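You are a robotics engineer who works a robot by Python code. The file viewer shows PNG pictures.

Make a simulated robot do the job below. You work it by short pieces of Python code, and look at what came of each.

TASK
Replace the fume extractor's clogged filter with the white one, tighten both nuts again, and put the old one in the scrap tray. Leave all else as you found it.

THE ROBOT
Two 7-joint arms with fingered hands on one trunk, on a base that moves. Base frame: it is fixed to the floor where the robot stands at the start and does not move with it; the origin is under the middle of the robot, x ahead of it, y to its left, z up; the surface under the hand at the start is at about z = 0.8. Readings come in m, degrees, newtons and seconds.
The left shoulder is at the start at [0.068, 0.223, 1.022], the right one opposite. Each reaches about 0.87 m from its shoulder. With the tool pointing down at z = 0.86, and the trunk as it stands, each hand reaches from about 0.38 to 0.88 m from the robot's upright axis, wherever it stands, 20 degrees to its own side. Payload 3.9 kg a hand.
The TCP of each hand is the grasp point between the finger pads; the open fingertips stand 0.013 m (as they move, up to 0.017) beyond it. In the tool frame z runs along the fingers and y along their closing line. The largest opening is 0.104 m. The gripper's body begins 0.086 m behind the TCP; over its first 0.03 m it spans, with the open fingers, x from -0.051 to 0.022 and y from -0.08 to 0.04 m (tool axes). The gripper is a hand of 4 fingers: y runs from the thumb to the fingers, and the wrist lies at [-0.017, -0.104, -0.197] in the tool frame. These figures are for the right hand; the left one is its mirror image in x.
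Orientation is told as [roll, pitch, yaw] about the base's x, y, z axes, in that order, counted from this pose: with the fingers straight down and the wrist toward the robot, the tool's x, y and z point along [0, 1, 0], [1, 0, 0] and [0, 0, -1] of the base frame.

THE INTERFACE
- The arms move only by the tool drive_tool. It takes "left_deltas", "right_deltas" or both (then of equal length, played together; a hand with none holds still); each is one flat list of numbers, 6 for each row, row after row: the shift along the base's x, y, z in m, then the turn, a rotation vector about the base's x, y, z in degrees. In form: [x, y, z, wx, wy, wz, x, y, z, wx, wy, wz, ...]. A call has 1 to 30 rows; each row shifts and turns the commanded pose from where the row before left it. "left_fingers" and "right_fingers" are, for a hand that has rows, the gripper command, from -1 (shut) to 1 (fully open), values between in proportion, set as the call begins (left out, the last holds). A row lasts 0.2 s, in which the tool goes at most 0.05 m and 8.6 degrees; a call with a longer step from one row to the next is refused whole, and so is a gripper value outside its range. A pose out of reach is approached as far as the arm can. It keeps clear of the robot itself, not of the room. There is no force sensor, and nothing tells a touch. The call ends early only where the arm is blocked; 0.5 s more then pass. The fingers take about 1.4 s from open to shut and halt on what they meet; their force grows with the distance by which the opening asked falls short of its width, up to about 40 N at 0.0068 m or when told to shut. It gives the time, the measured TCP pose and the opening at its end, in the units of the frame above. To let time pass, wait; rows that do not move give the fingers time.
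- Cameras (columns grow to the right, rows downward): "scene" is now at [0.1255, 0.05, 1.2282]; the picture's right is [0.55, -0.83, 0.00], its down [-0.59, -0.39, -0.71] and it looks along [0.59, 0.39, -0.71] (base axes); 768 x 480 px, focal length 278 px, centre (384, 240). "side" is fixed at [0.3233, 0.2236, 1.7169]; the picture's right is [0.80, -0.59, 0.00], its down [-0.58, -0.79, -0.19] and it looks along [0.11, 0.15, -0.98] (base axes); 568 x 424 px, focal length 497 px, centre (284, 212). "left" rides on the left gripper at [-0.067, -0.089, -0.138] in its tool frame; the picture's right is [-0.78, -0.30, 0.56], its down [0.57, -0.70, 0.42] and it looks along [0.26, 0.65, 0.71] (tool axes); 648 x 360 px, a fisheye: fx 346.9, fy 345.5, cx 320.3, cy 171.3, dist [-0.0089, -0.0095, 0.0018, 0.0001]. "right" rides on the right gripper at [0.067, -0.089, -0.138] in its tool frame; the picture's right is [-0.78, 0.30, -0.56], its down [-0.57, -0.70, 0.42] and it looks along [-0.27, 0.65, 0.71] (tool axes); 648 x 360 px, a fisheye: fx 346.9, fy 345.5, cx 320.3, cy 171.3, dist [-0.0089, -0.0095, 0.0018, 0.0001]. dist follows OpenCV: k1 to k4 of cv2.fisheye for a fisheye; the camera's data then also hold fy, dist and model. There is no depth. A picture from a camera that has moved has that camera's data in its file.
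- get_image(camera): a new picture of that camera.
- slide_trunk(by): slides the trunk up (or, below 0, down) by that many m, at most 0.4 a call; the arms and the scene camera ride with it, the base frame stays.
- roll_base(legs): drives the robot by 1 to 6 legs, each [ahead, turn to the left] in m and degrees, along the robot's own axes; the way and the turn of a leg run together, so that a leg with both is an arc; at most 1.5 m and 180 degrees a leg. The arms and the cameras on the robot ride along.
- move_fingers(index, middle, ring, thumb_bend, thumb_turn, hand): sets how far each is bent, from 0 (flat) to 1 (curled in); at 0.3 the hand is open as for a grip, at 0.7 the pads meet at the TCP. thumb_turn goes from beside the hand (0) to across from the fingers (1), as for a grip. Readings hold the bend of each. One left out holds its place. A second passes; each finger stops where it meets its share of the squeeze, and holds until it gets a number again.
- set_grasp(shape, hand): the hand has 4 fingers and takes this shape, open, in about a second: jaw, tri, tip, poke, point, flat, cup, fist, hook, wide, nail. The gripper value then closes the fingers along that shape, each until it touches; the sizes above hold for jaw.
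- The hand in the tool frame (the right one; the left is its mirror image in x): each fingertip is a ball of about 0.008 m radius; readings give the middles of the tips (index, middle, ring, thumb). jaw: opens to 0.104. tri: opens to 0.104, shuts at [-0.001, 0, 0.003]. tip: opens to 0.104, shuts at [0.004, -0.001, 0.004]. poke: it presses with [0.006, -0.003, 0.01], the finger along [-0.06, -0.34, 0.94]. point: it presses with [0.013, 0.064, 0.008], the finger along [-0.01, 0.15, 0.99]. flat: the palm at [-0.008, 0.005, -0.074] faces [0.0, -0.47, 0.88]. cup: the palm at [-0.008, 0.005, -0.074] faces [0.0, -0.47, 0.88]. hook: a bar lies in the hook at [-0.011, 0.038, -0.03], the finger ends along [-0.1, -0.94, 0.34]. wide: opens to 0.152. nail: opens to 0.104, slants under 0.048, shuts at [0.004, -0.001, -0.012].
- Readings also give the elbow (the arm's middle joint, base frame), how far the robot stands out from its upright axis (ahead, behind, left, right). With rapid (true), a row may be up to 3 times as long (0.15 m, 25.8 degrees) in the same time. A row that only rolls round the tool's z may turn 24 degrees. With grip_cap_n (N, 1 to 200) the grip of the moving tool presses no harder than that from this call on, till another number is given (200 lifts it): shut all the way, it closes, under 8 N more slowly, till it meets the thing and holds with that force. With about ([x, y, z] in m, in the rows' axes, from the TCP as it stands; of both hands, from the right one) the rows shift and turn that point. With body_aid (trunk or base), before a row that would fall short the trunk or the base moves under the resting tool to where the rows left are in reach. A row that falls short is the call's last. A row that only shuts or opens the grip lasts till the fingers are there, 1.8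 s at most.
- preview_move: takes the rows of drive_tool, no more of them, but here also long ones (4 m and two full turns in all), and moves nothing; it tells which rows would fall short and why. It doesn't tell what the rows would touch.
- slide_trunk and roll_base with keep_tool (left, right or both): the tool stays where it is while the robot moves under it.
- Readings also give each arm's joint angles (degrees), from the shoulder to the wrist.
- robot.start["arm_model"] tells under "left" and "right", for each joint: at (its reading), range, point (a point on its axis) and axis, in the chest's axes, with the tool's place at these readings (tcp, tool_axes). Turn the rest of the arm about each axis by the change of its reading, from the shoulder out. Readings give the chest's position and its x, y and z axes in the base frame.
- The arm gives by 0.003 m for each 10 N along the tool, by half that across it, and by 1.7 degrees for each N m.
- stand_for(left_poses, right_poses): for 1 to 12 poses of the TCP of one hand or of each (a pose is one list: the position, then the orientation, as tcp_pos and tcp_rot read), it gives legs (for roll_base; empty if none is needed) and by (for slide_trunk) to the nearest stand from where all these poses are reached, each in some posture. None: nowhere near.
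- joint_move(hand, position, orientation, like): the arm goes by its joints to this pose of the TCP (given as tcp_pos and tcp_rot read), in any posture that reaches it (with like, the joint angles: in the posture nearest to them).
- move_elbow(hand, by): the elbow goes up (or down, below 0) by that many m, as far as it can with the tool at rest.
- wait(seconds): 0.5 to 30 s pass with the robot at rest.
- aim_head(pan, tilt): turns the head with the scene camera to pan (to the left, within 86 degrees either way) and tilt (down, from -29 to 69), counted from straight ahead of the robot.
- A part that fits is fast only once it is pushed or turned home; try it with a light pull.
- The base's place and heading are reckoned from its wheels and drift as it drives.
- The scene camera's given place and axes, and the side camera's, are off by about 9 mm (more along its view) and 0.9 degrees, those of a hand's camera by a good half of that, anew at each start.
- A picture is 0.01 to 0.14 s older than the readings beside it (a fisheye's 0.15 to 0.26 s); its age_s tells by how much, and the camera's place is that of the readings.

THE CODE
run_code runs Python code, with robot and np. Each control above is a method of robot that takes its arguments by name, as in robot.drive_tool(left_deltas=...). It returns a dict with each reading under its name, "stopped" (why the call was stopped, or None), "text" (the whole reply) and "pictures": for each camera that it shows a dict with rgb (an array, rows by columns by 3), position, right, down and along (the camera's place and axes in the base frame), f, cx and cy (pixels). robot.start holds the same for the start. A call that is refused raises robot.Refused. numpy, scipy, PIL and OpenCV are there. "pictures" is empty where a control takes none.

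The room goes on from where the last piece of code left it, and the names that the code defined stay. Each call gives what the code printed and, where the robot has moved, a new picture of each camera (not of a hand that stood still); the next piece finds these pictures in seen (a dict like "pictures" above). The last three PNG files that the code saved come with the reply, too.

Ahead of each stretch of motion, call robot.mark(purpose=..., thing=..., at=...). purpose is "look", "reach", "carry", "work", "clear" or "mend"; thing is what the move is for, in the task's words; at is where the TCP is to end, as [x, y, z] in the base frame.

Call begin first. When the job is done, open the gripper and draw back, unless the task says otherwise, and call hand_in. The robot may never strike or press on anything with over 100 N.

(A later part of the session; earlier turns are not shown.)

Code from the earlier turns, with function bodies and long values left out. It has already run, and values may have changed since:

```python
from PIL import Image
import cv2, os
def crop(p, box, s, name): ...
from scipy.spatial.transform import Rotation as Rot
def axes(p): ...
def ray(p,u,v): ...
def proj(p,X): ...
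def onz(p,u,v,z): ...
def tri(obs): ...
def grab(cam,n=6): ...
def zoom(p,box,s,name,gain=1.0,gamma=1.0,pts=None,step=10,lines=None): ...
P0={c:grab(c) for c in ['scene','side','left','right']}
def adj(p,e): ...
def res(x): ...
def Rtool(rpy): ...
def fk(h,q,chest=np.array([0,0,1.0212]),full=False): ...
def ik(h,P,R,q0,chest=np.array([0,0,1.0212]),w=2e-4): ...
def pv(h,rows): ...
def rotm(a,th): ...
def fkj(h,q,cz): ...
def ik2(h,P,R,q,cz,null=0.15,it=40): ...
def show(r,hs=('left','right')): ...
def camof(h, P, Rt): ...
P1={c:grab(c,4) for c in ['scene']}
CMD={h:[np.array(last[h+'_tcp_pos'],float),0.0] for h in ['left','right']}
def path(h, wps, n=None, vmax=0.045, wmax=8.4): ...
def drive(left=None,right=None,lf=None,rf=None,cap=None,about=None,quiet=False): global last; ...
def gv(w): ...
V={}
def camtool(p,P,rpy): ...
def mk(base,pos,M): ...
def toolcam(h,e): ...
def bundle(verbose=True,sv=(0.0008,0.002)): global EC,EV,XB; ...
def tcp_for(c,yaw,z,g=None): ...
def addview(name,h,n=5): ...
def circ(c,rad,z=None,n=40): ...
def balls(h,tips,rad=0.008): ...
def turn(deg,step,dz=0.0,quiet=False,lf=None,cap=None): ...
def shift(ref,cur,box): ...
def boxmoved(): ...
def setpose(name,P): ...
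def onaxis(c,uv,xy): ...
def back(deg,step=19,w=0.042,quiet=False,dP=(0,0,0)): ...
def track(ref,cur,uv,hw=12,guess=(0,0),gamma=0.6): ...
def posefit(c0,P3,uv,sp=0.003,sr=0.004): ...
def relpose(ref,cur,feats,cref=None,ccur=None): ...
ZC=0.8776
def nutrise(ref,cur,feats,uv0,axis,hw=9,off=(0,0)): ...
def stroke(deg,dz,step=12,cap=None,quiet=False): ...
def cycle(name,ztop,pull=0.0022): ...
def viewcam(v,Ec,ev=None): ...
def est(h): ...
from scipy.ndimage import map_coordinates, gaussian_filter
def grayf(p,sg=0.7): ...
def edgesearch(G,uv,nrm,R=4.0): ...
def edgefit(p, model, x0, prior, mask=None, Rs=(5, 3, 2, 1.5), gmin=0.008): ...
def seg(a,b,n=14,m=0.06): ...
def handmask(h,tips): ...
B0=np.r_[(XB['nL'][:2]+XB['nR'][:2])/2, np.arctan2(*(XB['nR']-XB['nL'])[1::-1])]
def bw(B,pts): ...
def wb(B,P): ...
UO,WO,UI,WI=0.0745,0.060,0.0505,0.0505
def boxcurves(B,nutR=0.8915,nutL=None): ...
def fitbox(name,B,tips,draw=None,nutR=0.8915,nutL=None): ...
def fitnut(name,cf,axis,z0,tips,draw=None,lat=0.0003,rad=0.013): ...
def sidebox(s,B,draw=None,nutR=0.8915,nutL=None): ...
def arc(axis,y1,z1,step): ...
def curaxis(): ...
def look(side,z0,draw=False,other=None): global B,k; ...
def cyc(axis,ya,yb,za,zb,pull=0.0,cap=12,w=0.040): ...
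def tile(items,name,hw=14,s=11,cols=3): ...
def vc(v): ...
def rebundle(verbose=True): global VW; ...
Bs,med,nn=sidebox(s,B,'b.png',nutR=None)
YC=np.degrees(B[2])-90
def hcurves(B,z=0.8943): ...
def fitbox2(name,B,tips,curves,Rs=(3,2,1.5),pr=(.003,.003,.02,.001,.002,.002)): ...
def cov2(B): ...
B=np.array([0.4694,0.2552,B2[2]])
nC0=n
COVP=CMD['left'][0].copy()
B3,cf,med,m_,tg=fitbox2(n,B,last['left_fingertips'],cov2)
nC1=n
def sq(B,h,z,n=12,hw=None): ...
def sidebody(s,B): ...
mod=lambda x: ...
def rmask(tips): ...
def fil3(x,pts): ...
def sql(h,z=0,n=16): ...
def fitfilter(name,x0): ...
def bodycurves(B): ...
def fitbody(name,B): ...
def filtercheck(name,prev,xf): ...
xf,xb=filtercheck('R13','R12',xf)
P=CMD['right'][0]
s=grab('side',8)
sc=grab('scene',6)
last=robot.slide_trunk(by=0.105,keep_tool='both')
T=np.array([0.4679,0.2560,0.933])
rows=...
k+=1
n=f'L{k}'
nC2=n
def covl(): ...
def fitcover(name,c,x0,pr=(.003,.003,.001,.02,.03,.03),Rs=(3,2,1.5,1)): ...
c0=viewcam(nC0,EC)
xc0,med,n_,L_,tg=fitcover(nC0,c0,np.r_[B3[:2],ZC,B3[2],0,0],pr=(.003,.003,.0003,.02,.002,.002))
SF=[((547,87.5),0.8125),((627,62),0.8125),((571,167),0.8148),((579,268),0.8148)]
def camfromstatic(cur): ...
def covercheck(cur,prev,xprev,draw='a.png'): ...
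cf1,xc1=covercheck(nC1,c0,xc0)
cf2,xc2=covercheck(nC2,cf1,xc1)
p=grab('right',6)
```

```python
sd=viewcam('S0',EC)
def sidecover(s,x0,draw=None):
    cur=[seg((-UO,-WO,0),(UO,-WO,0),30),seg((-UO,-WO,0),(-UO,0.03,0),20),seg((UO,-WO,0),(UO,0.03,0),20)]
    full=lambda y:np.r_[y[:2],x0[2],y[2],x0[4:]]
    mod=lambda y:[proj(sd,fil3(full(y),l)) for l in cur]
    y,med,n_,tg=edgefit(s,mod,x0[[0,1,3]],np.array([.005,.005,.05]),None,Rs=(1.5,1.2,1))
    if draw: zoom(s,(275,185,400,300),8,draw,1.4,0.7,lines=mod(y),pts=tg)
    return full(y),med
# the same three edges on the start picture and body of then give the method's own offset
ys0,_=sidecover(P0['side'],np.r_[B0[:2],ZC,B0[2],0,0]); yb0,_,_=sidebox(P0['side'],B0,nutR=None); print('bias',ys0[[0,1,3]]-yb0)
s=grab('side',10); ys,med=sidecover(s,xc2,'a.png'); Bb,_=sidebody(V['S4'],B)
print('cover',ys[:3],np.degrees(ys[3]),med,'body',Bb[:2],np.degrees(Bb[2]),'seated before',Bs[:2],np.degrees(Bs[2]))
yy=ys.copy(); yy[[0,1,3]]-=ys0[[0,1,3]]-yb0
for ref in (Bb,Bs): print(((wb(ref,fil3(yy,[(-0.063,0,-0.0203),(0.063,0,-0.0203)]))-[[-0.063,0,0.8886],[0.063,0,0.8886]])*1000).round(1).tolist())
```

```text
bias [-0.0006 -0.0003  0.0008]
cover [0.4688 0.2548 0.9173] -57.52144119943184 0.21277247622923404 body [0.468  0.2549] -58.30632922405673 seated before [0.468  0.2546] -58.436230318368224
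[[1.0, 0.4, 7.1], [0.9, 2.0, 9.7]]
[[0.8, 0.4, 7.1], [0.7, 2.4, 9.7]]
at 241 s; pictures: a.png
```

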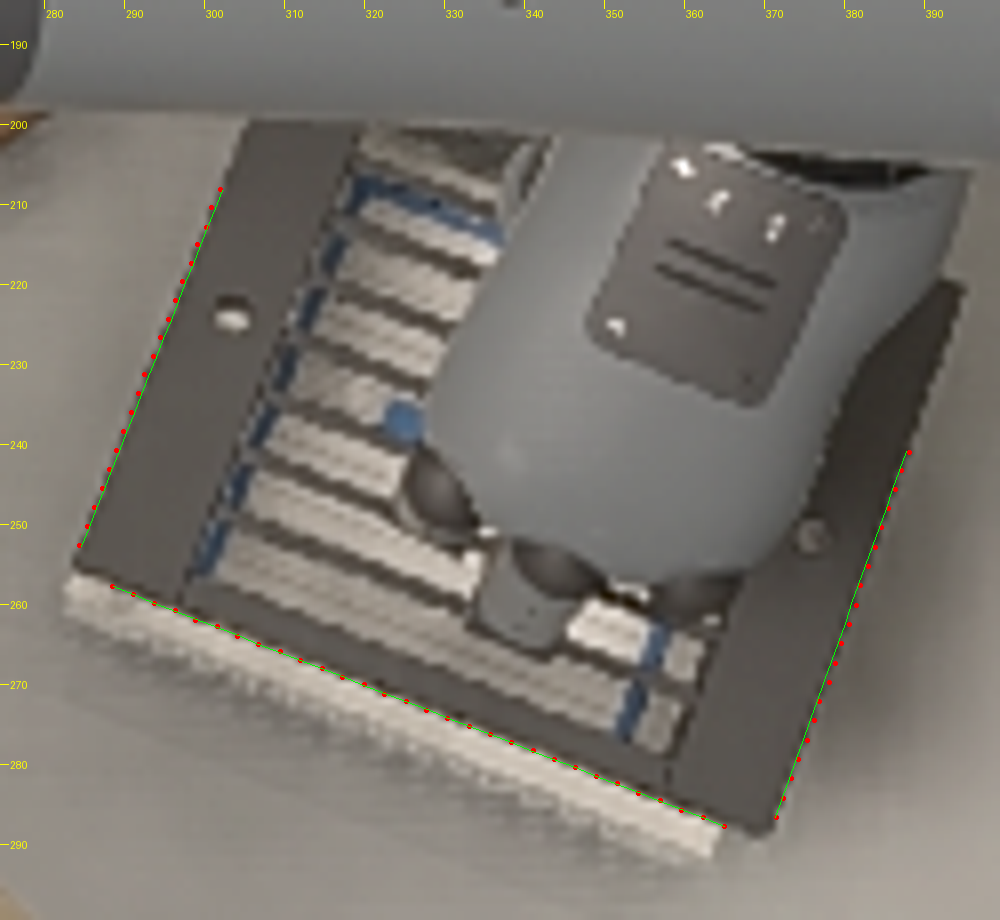

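```python
def boxvec(u,w): return bw(np.r_[0,0,B[2]],(u,w,0))[0][:2]
d=boxvec(-0.0011,-0.0012)
r=drive([[d[0],d[1],-0.0045,0,0,-0.83],[0]*6,[0]*6])
def both(prevc,prevx):
    global k
    k+=1; n=f'L{k}'; addview(n,'left',8); setpose(n,est('left'))
    cf,x=covercheck(n,prevc,prevx,'b.png')
    s=grab('side',10); ys,med=sidecover(s,x,'a.png'); ys[[0,1,3]]-=ys0[[0,1,3]]-yb0
    print('side:',((wb((Bb+Bs)/2,fil3(ys,[(-0.063,0,-0.0203),(0.063,0,-0.0203)]))-[[-0.063,0,0.8886],[0.063,0,0.8886]])*1000).round(1).tolist(),med)
    return cf,x
cf3,xc3=both(cf2,xc2)
```

```text
left cmd [0.4663 0.2563 0.9285] -149.3 meas [0.4675, 0.257, 0.9293] [-0.1, 0.1, -149.6] w 0.0047 bend [0.68, 0.69, 1.0, 0.67, 1.0] 
    tips [[-0.0076, 0.0101, 0.0041], [0.0102, 0.0108, 0.0032], [0.03, -0.0036, -0.0641], [0.0003, -0.0132, 0.0035]] q [42, 58, -52, 92, 103, -97, -112]
L38 cmd [0.4663 0.2563 0.9285] read [0.4675, 0.257, 0.9293] cam [0.4665 0.2564 0.9282] fk [0.4664 0.2573 0.9293]
cam 4 [-0.     -0.0005  0.0001  0.0001  0.0008  0.0008] rms 0.32
cover [0.4687 0.257  0.9126] [-58.3429   0.0656  -1.0645] 0.19217245126213295 88
hole bottoms - studs (mm) [[-0.1, 0.4, 2.5], [-0.1, 0.5, 4.9]]
side: [[-0.4, 0.9, 2.5], [-0.4, 0.8, 4.9]] 0.24126969781382912
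at 242 s; pictures: scene, left, side, b.png, a.png
```

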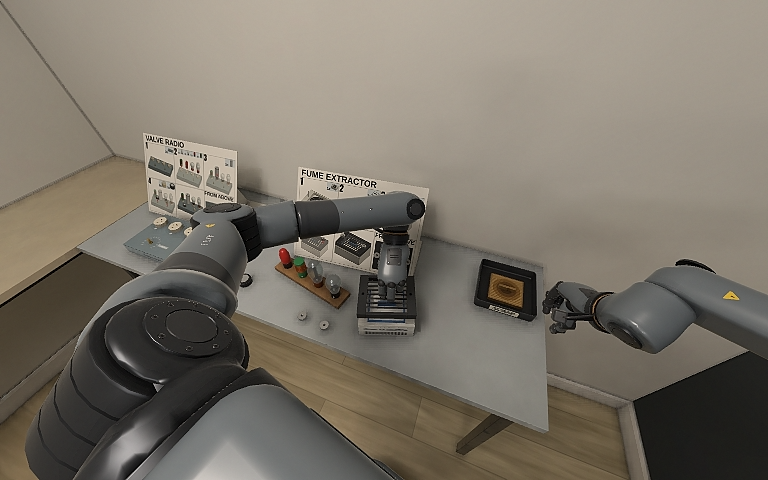

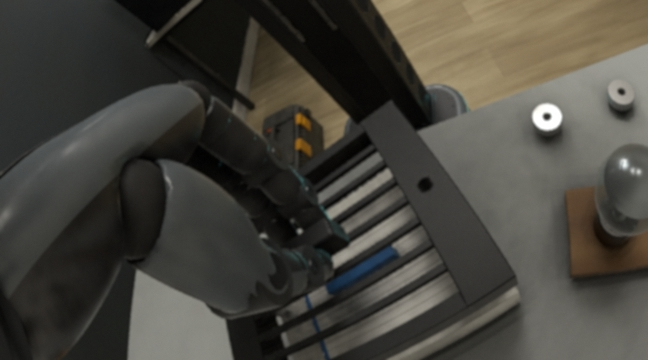

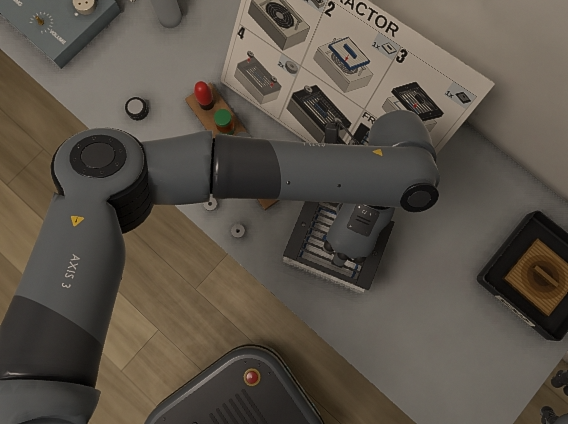

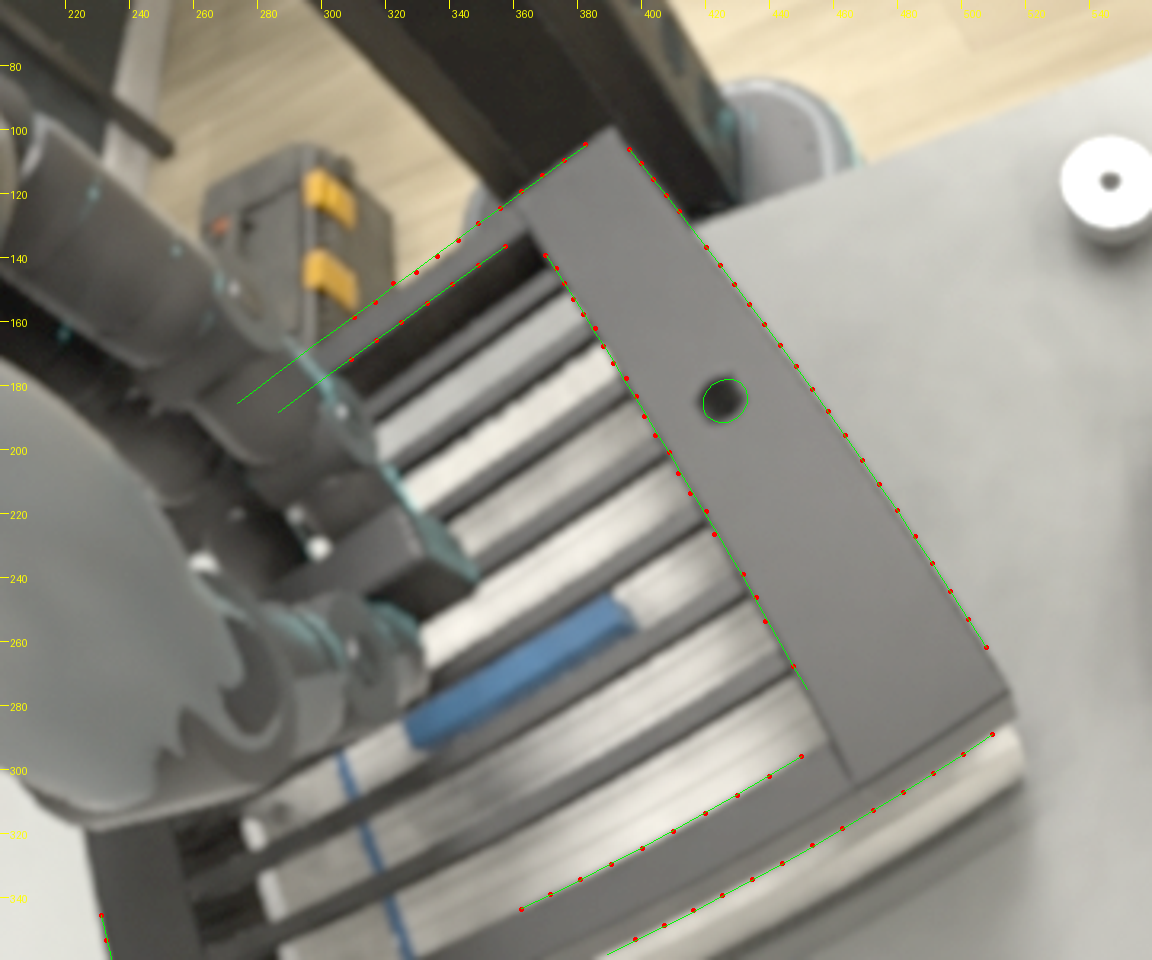

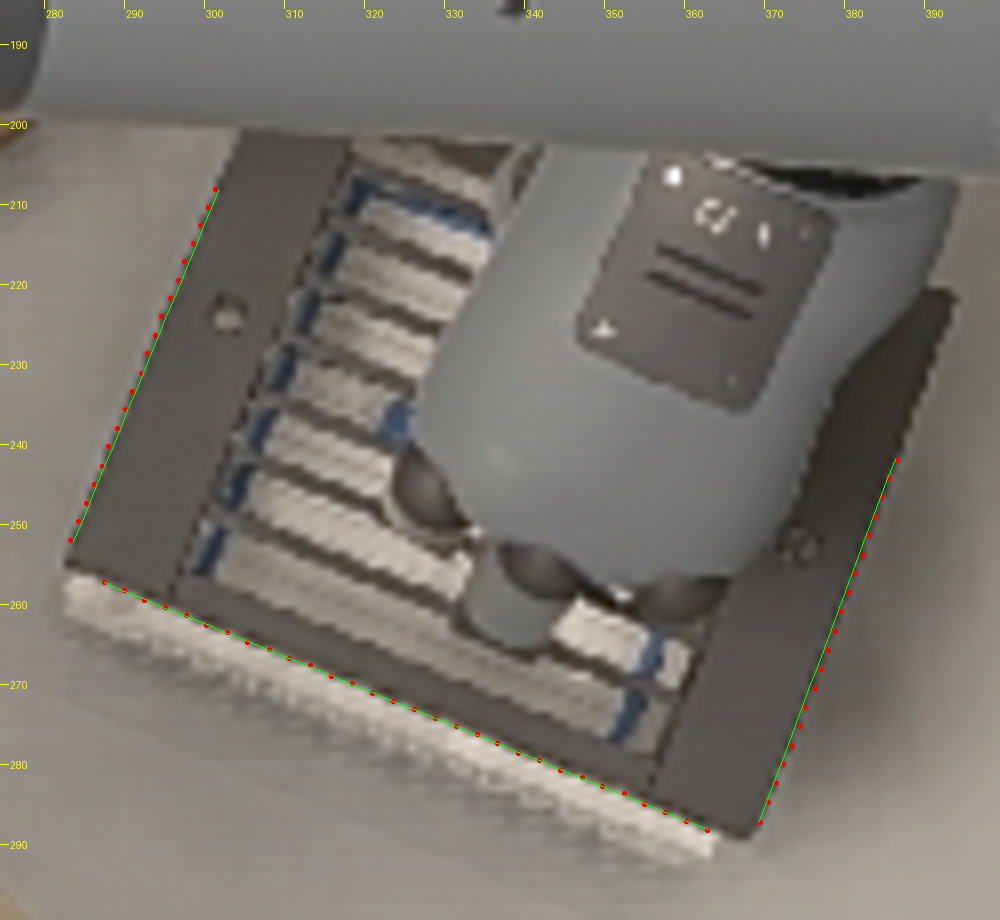

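```python
d=boxvec(0.0002,-0.0006)
r=drive([[d[0],d[1],-0.001,0,0,0]]+[[0,0,-0.002,0,0,0]]*4+[[0]*6]*2)
cf4,xc4=both(cf3,xc3)
```

```text
left cmd [0.4659 0.2558 0.9195] -149.3 meas [0.4661, 0.2563, 0.9194] [-0.1, 0.1, -149.6] w 0.0047 bend [0.68, 0.69, 1.0, 0.67, 1.0] 
    tips [[-0.0076, 0.0101, 0.0041], [0.0102, 0.0108, 0.0032], [0.03, -0.0036, -0.0641], [0.0003, -0.0132, 0.0035]] q [41, 57, -52, 91, 103, -96, -113]
L39 cmd [0.4659 0.2558 0.9195] read [0.4661, 0.2563, 0.9194] cam [0.4669 0.2557 0.9195] fk [0.4655 0.256  0.9202]
cam 4 [ 0.0001 -0.0009 -0.0004 -0.      0.0009  0.0008] rms 0.42
cover [0.4681 0.2559 0.9027] [-58.2349  -0.3803  -1.7583] 0.10735245493333465 88
hole bottoms - studs (mm) [[0.8, -1.0, -8.1], [0.7, -0.7, -4.2]]
side: [[0.4, -0.3, -8.1], [0.4, -0.3, -4.2]] 0.27631726148071023
at 243 s; pictures: scene, left, side, b.png, a.png
```

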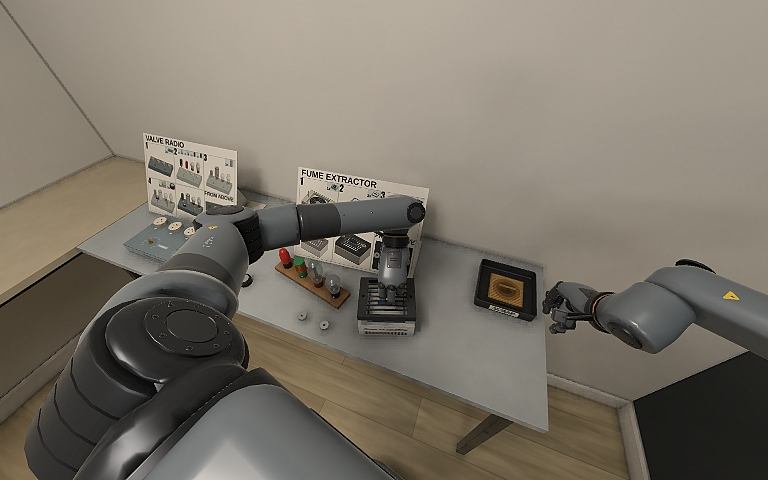

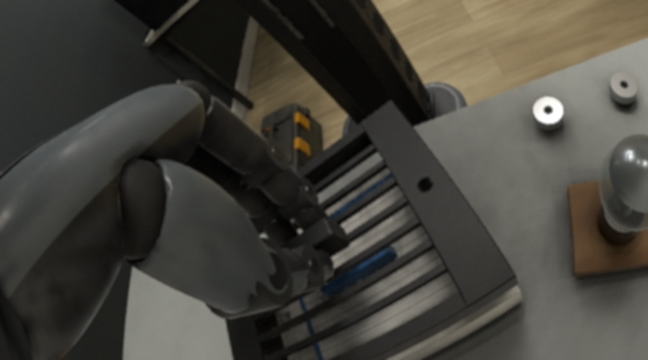

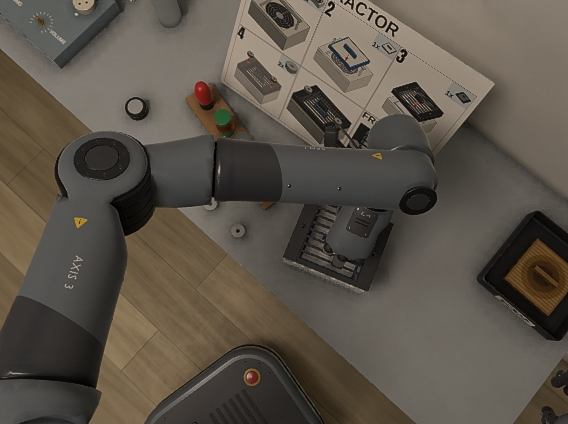

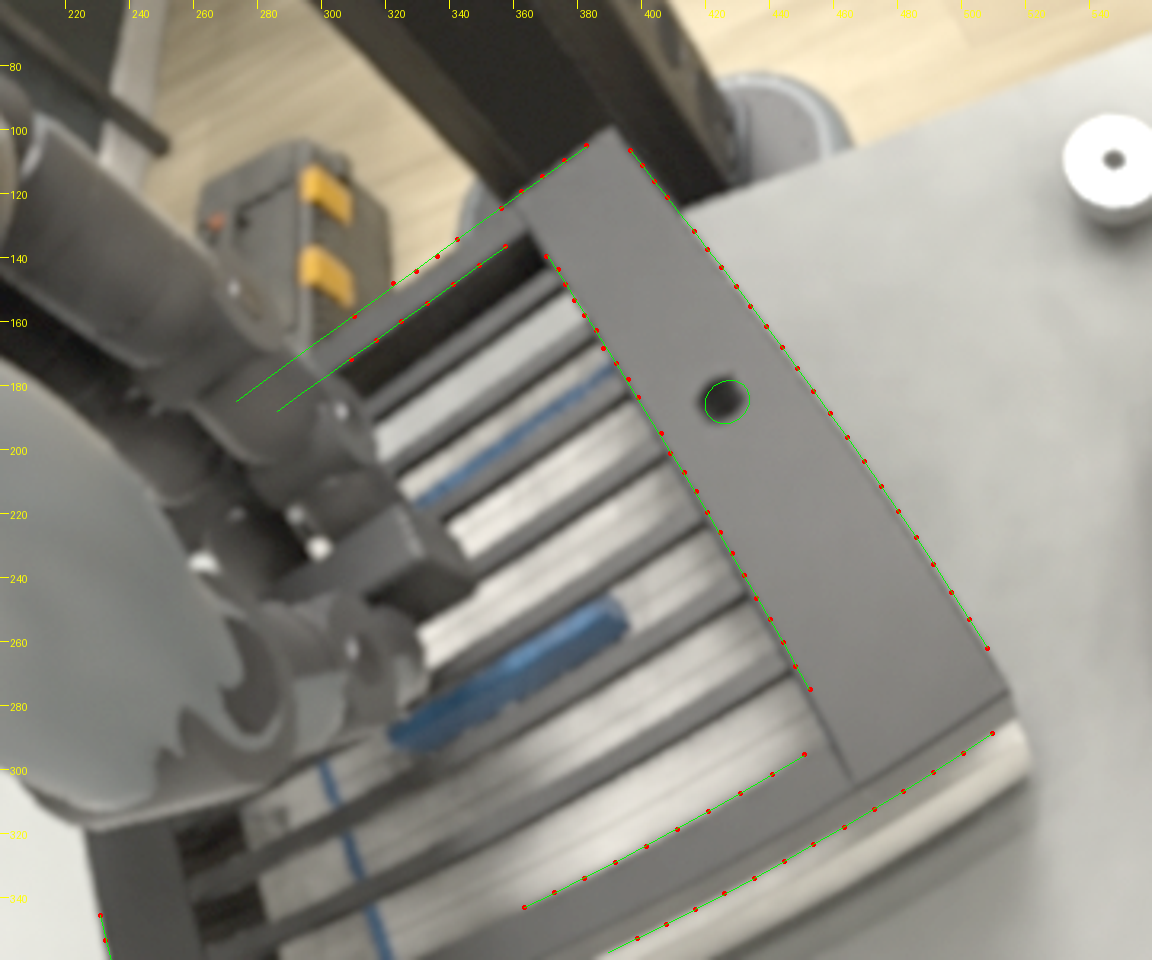

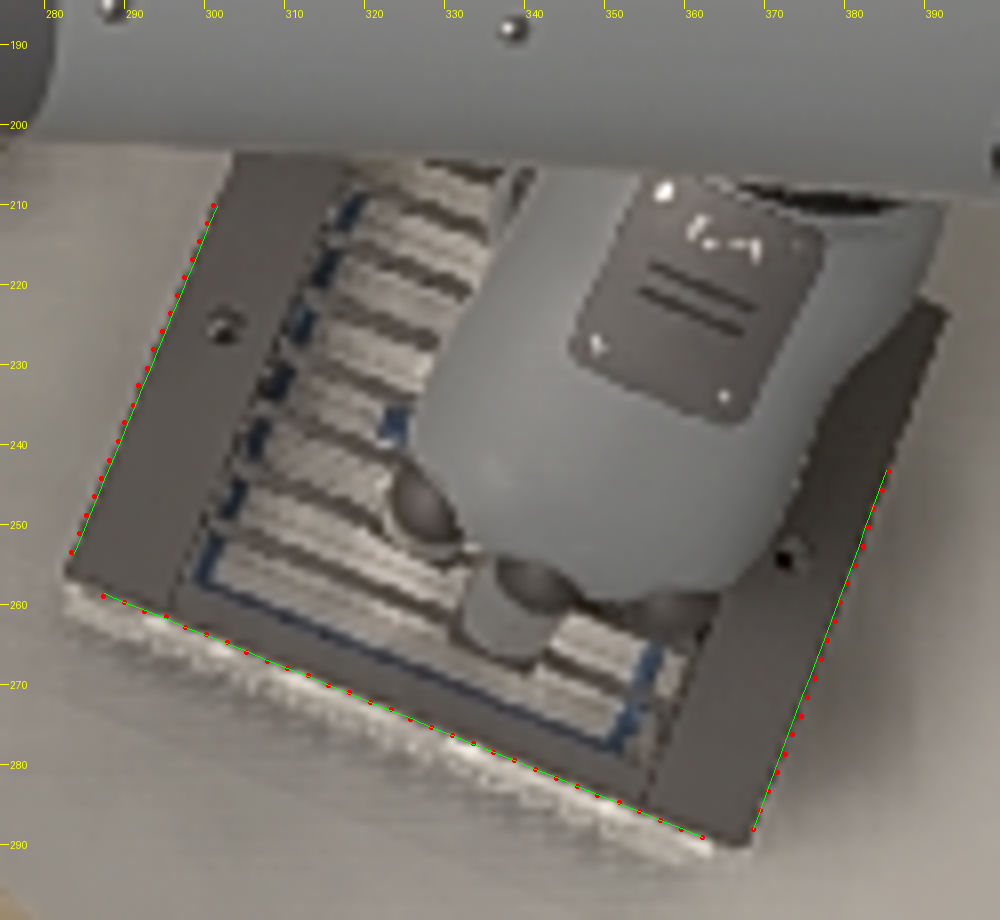

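```python
r=drive([[0,0,-0.004,0,0,0]]*5+[[0,0,-0.003,0,0,0],[0,0,-0.002,0,0,0],[0,0,-0.0015,0,0,0]]+[[0]*6]*2)
cf5,xc5=both(cf4,xc4)
```

```text
left cmd [0.4659 0.2558 0.893 ] -149.3 meas [0.4656, 0.2562, 0.8939] [-0.1, 0.1, -149.6] w 0.0047 bend [0.68, 0.69, 1.0, 0.67, 1.0] 
    tips [[-0.0076, 0.0101, 0.0041], [0.0102, 0.0108, 0.0032], [0.03, -0.0036, -0.0641], [0.0003, -0.0132, 0.0035]] q [41, 55, -54, 88, 100, -94, -116]
L40 cmd [0.4659 0.2558 0.893 ] read [0.4656, 0.2562, 0.8939] cam [0.4655 0.2549 0.8942] fk [0.4661 0.2543 0.894 ]
cam 4 [-0.0004  0.0002 -0.0006 -0.0001  0.0001  0.0017] rms 0.20
cover [0.4676 0.2563 0.8783] [-58.3974   1.3714   0.7819] 0.3136696885856206 91
hole bottoms - studs (mm) [[-0.8, -0.4, -29.7], [-0.8, -0.5, -31.4]]
side: [[-0.6, -0.2, -29.7], [-0.6, -0.3, -31.4]] 0.19486650426408564
at 245 s; pictures: scene, left, side, b.png, a.png
```

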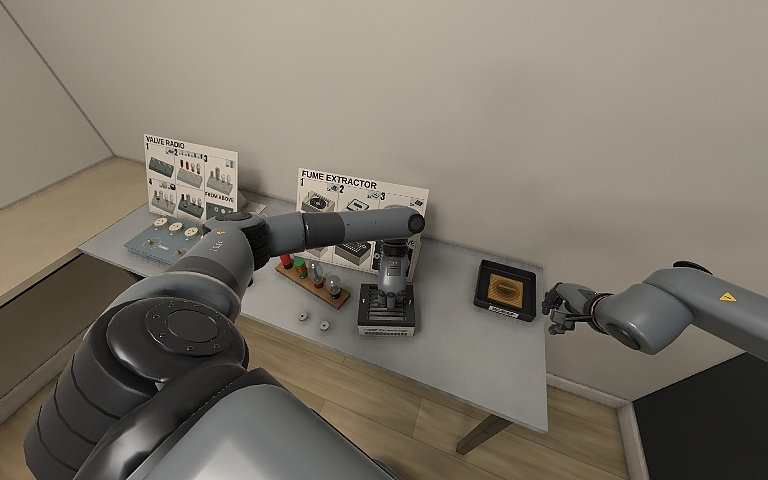

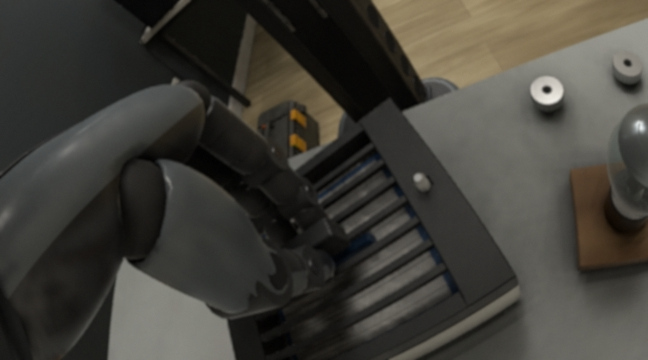

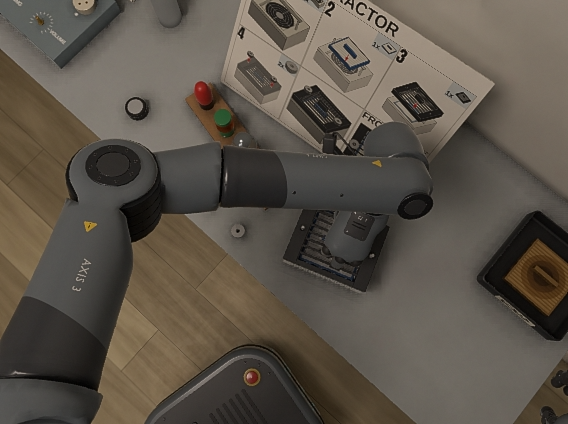

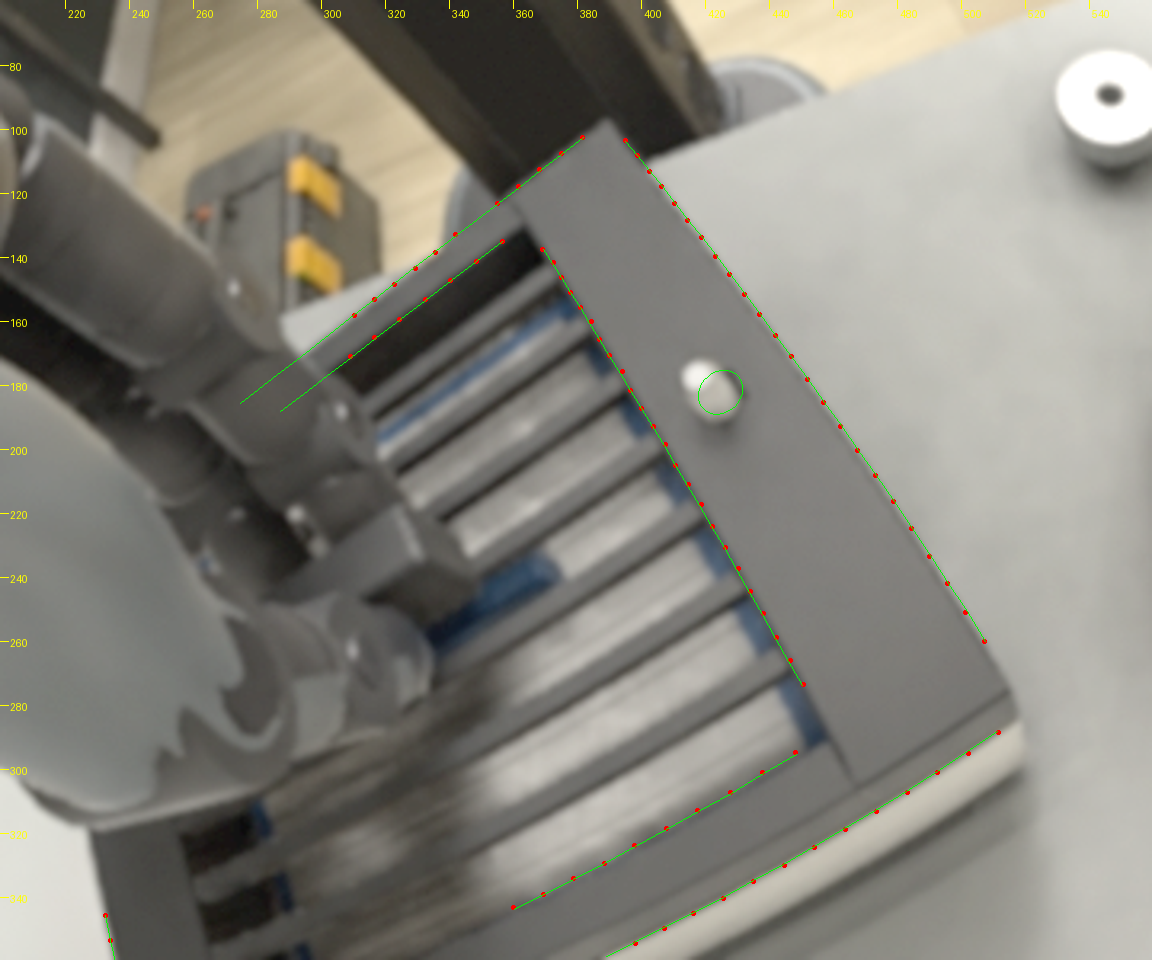

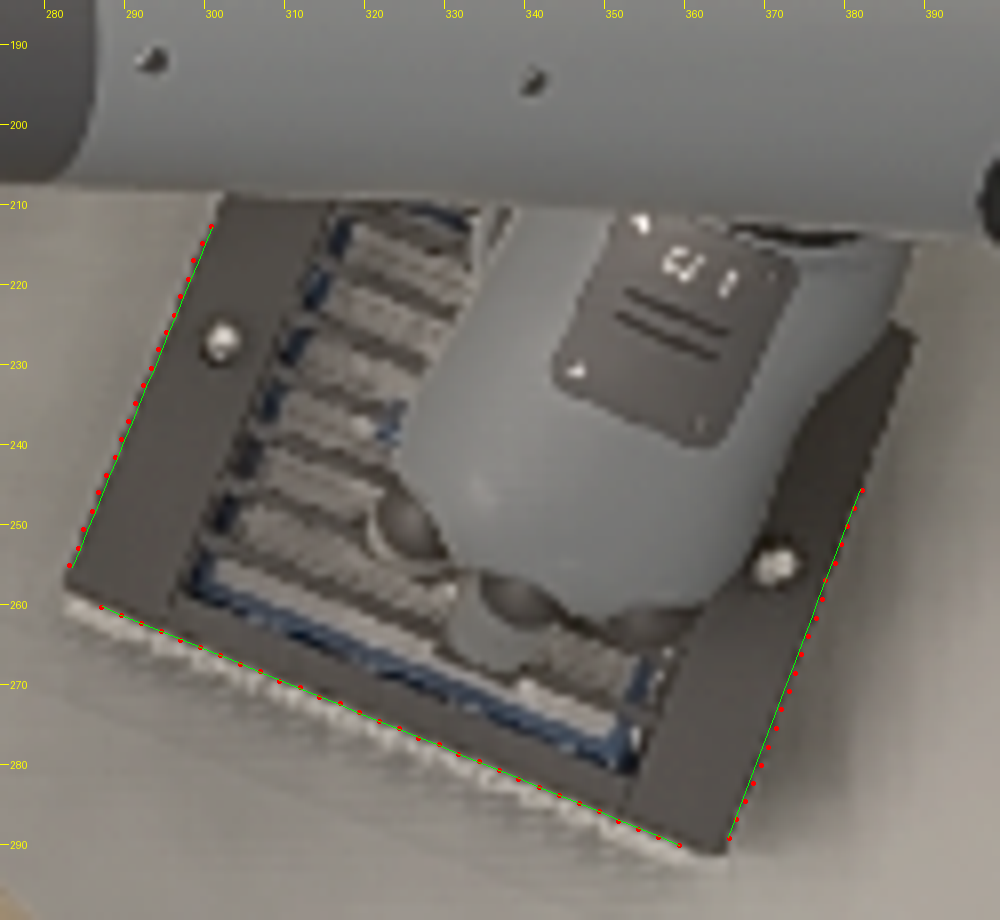

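```python
n=f'L{k}'
def pair(a,b,box,s,name,g=1.6):
    zoom(V[a],box,s,'_1.png',g,0.6); zoom(V[b],box,s,'_2.png',g,0.6)
    Image.fromarray(np.hstack([np.array(Image.open('_1.png')),np.array(Image.open('_2.png'))])).save(name); os.remove('_1.png'); os.remove('_2.png')
pair(nC0,n,(375,85,455,205),8,'a.png'); pair(nC0,n,(440,250,540,330),6.5,'b.png')
sc=grab('scene',8); V['C5']=sc; V['C1']=P1['scene']; pair('C1','C5',(350,300,425,345),8,'c.png',1.1)
```

```text
at 245 s; pictures: a.png, b.png, c.png
```

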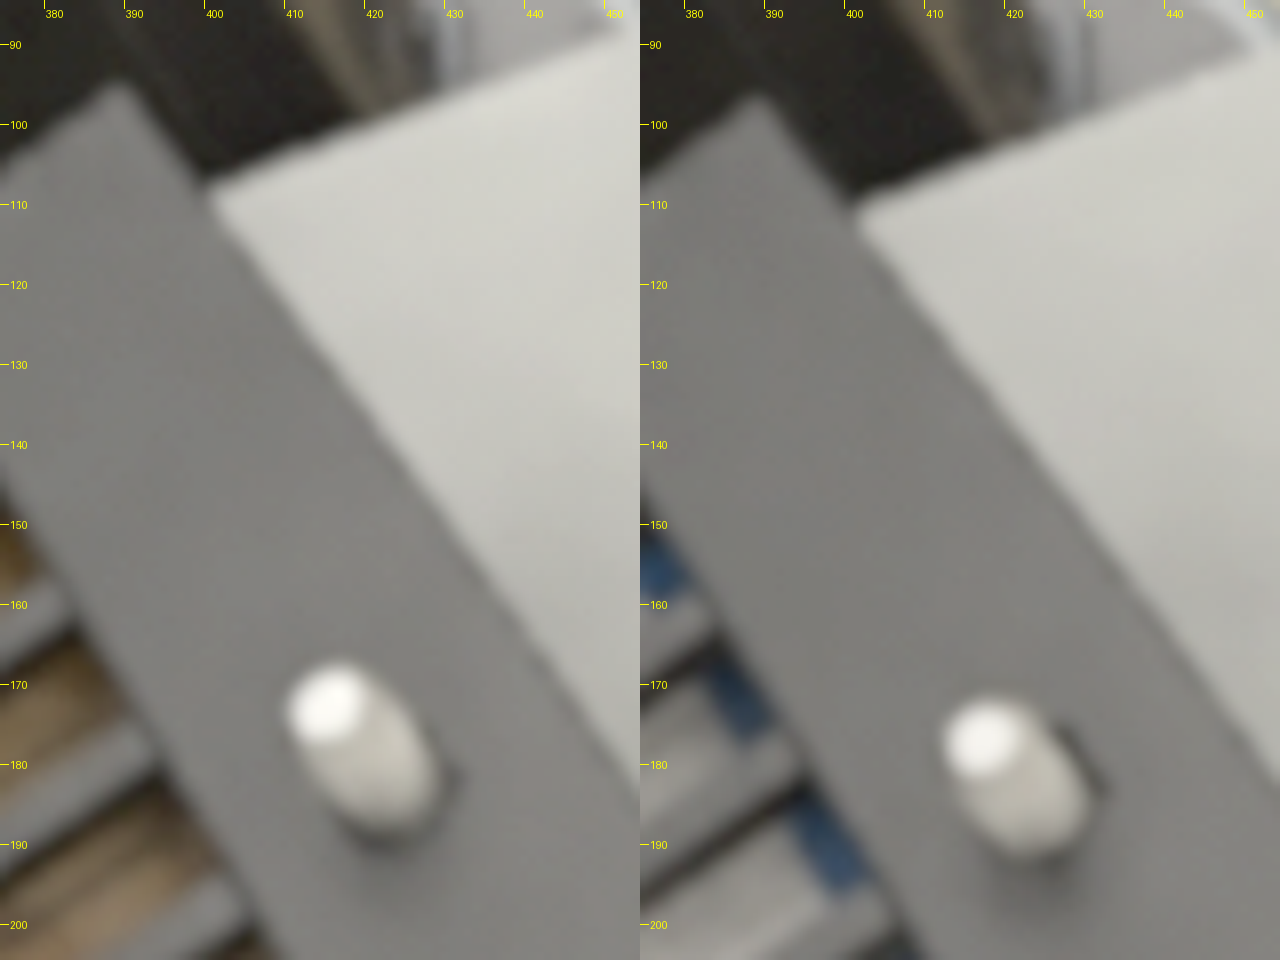

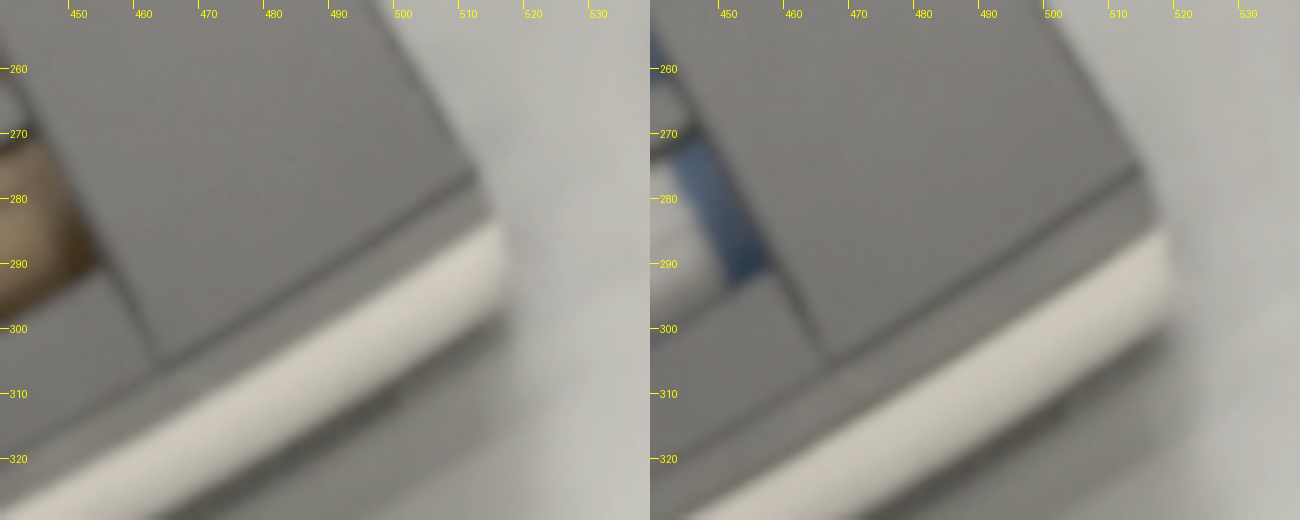

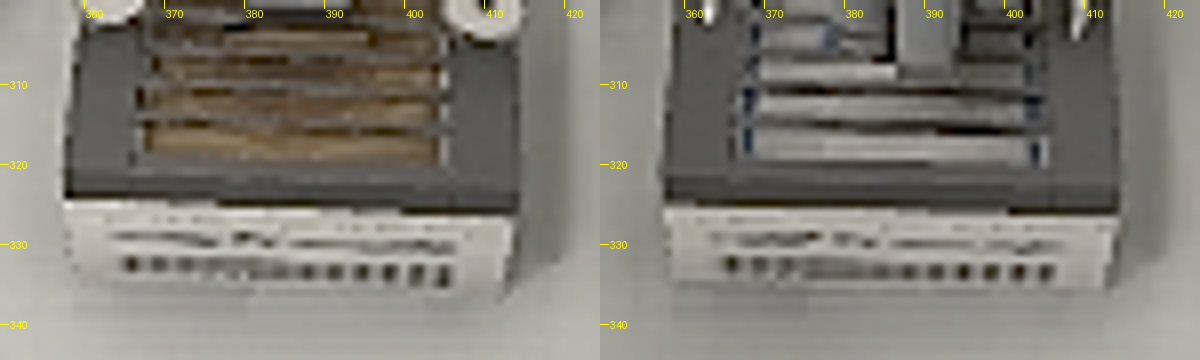

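```python
r=drive([[0,0,-0.0025,0,0,0],[0]*6])
robot.mark(purpose='clear',thing='cover',at=[0.466,0.256,0.93])
r=drive([[0]*6,[0,0,0.003,0,0,0],[0]*6,[0]*6],lf=gv(0.042))
cf6,xc6=both(cf5,xc0)
n=f'L{k}'; pair(nC0,n,(375,85,455,205),8,'c.png')
```

```text
left cmd [0.4659 0.2558 0.8905] -149.3 meas [0.4654, 0.2549, 0.8937] [-0.1, 0.1, -149.5] w 0.0049 bend [0.69, 0.69, 1.0, 0.67, 1.0] 
    tips [[-0.0078, 0.0084, 0.0038], [0.0109, 0.0093, 0.0044], [0.03, -0.0036, -0.0641], [0.0003, -0.0132, 0.0035]] q [41, 55, -54, 88, 100, -94, -115]
left cmd [0.4659 0.2558 0.8935] -149.3 meas [0.4652, 0.2548, 0.8955] [-0.1, 0.2, -149.6] w 0.042 bend [0.53, 0.54, 0.95, 0.54, 1.0] 
    tips [[-0.0095, 0.0292, 0.0045], [0.0109, 0.0281, 0.0039], [0.0297, -0.0075, -0.0542], [0.0, -0.0298, 0.0028]] q [41, 55, -54, 88, 100, -94, -115]
L41 cmd [0.4659 0.2558 0.8935] read [0.4652, 0.2548, 0.8955] cam [0.4638 0.255  0.8948] fk [0.4659 0.2543 0.8954]
cam 4 [ 0.0002  0.0008 -0.0009  0.0002  0.0003  0.0013] rms 0.32
cover [0.4681 0.2563 0.8772] [-58.3573  -0.8323   0.0399] 0.16337582346518773 89
hole bottoms - studs (mm) [[-0.3, -0.8, -31.6], [-0.3, -0.8, -31.7]]
side: [[-0.3, -1.2, -31.6], [-0.3, -1.4, -31.7]] 0.22226375469733228
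at 248 s; pictures: scene, left, side, b.png, a.png, c.png
```

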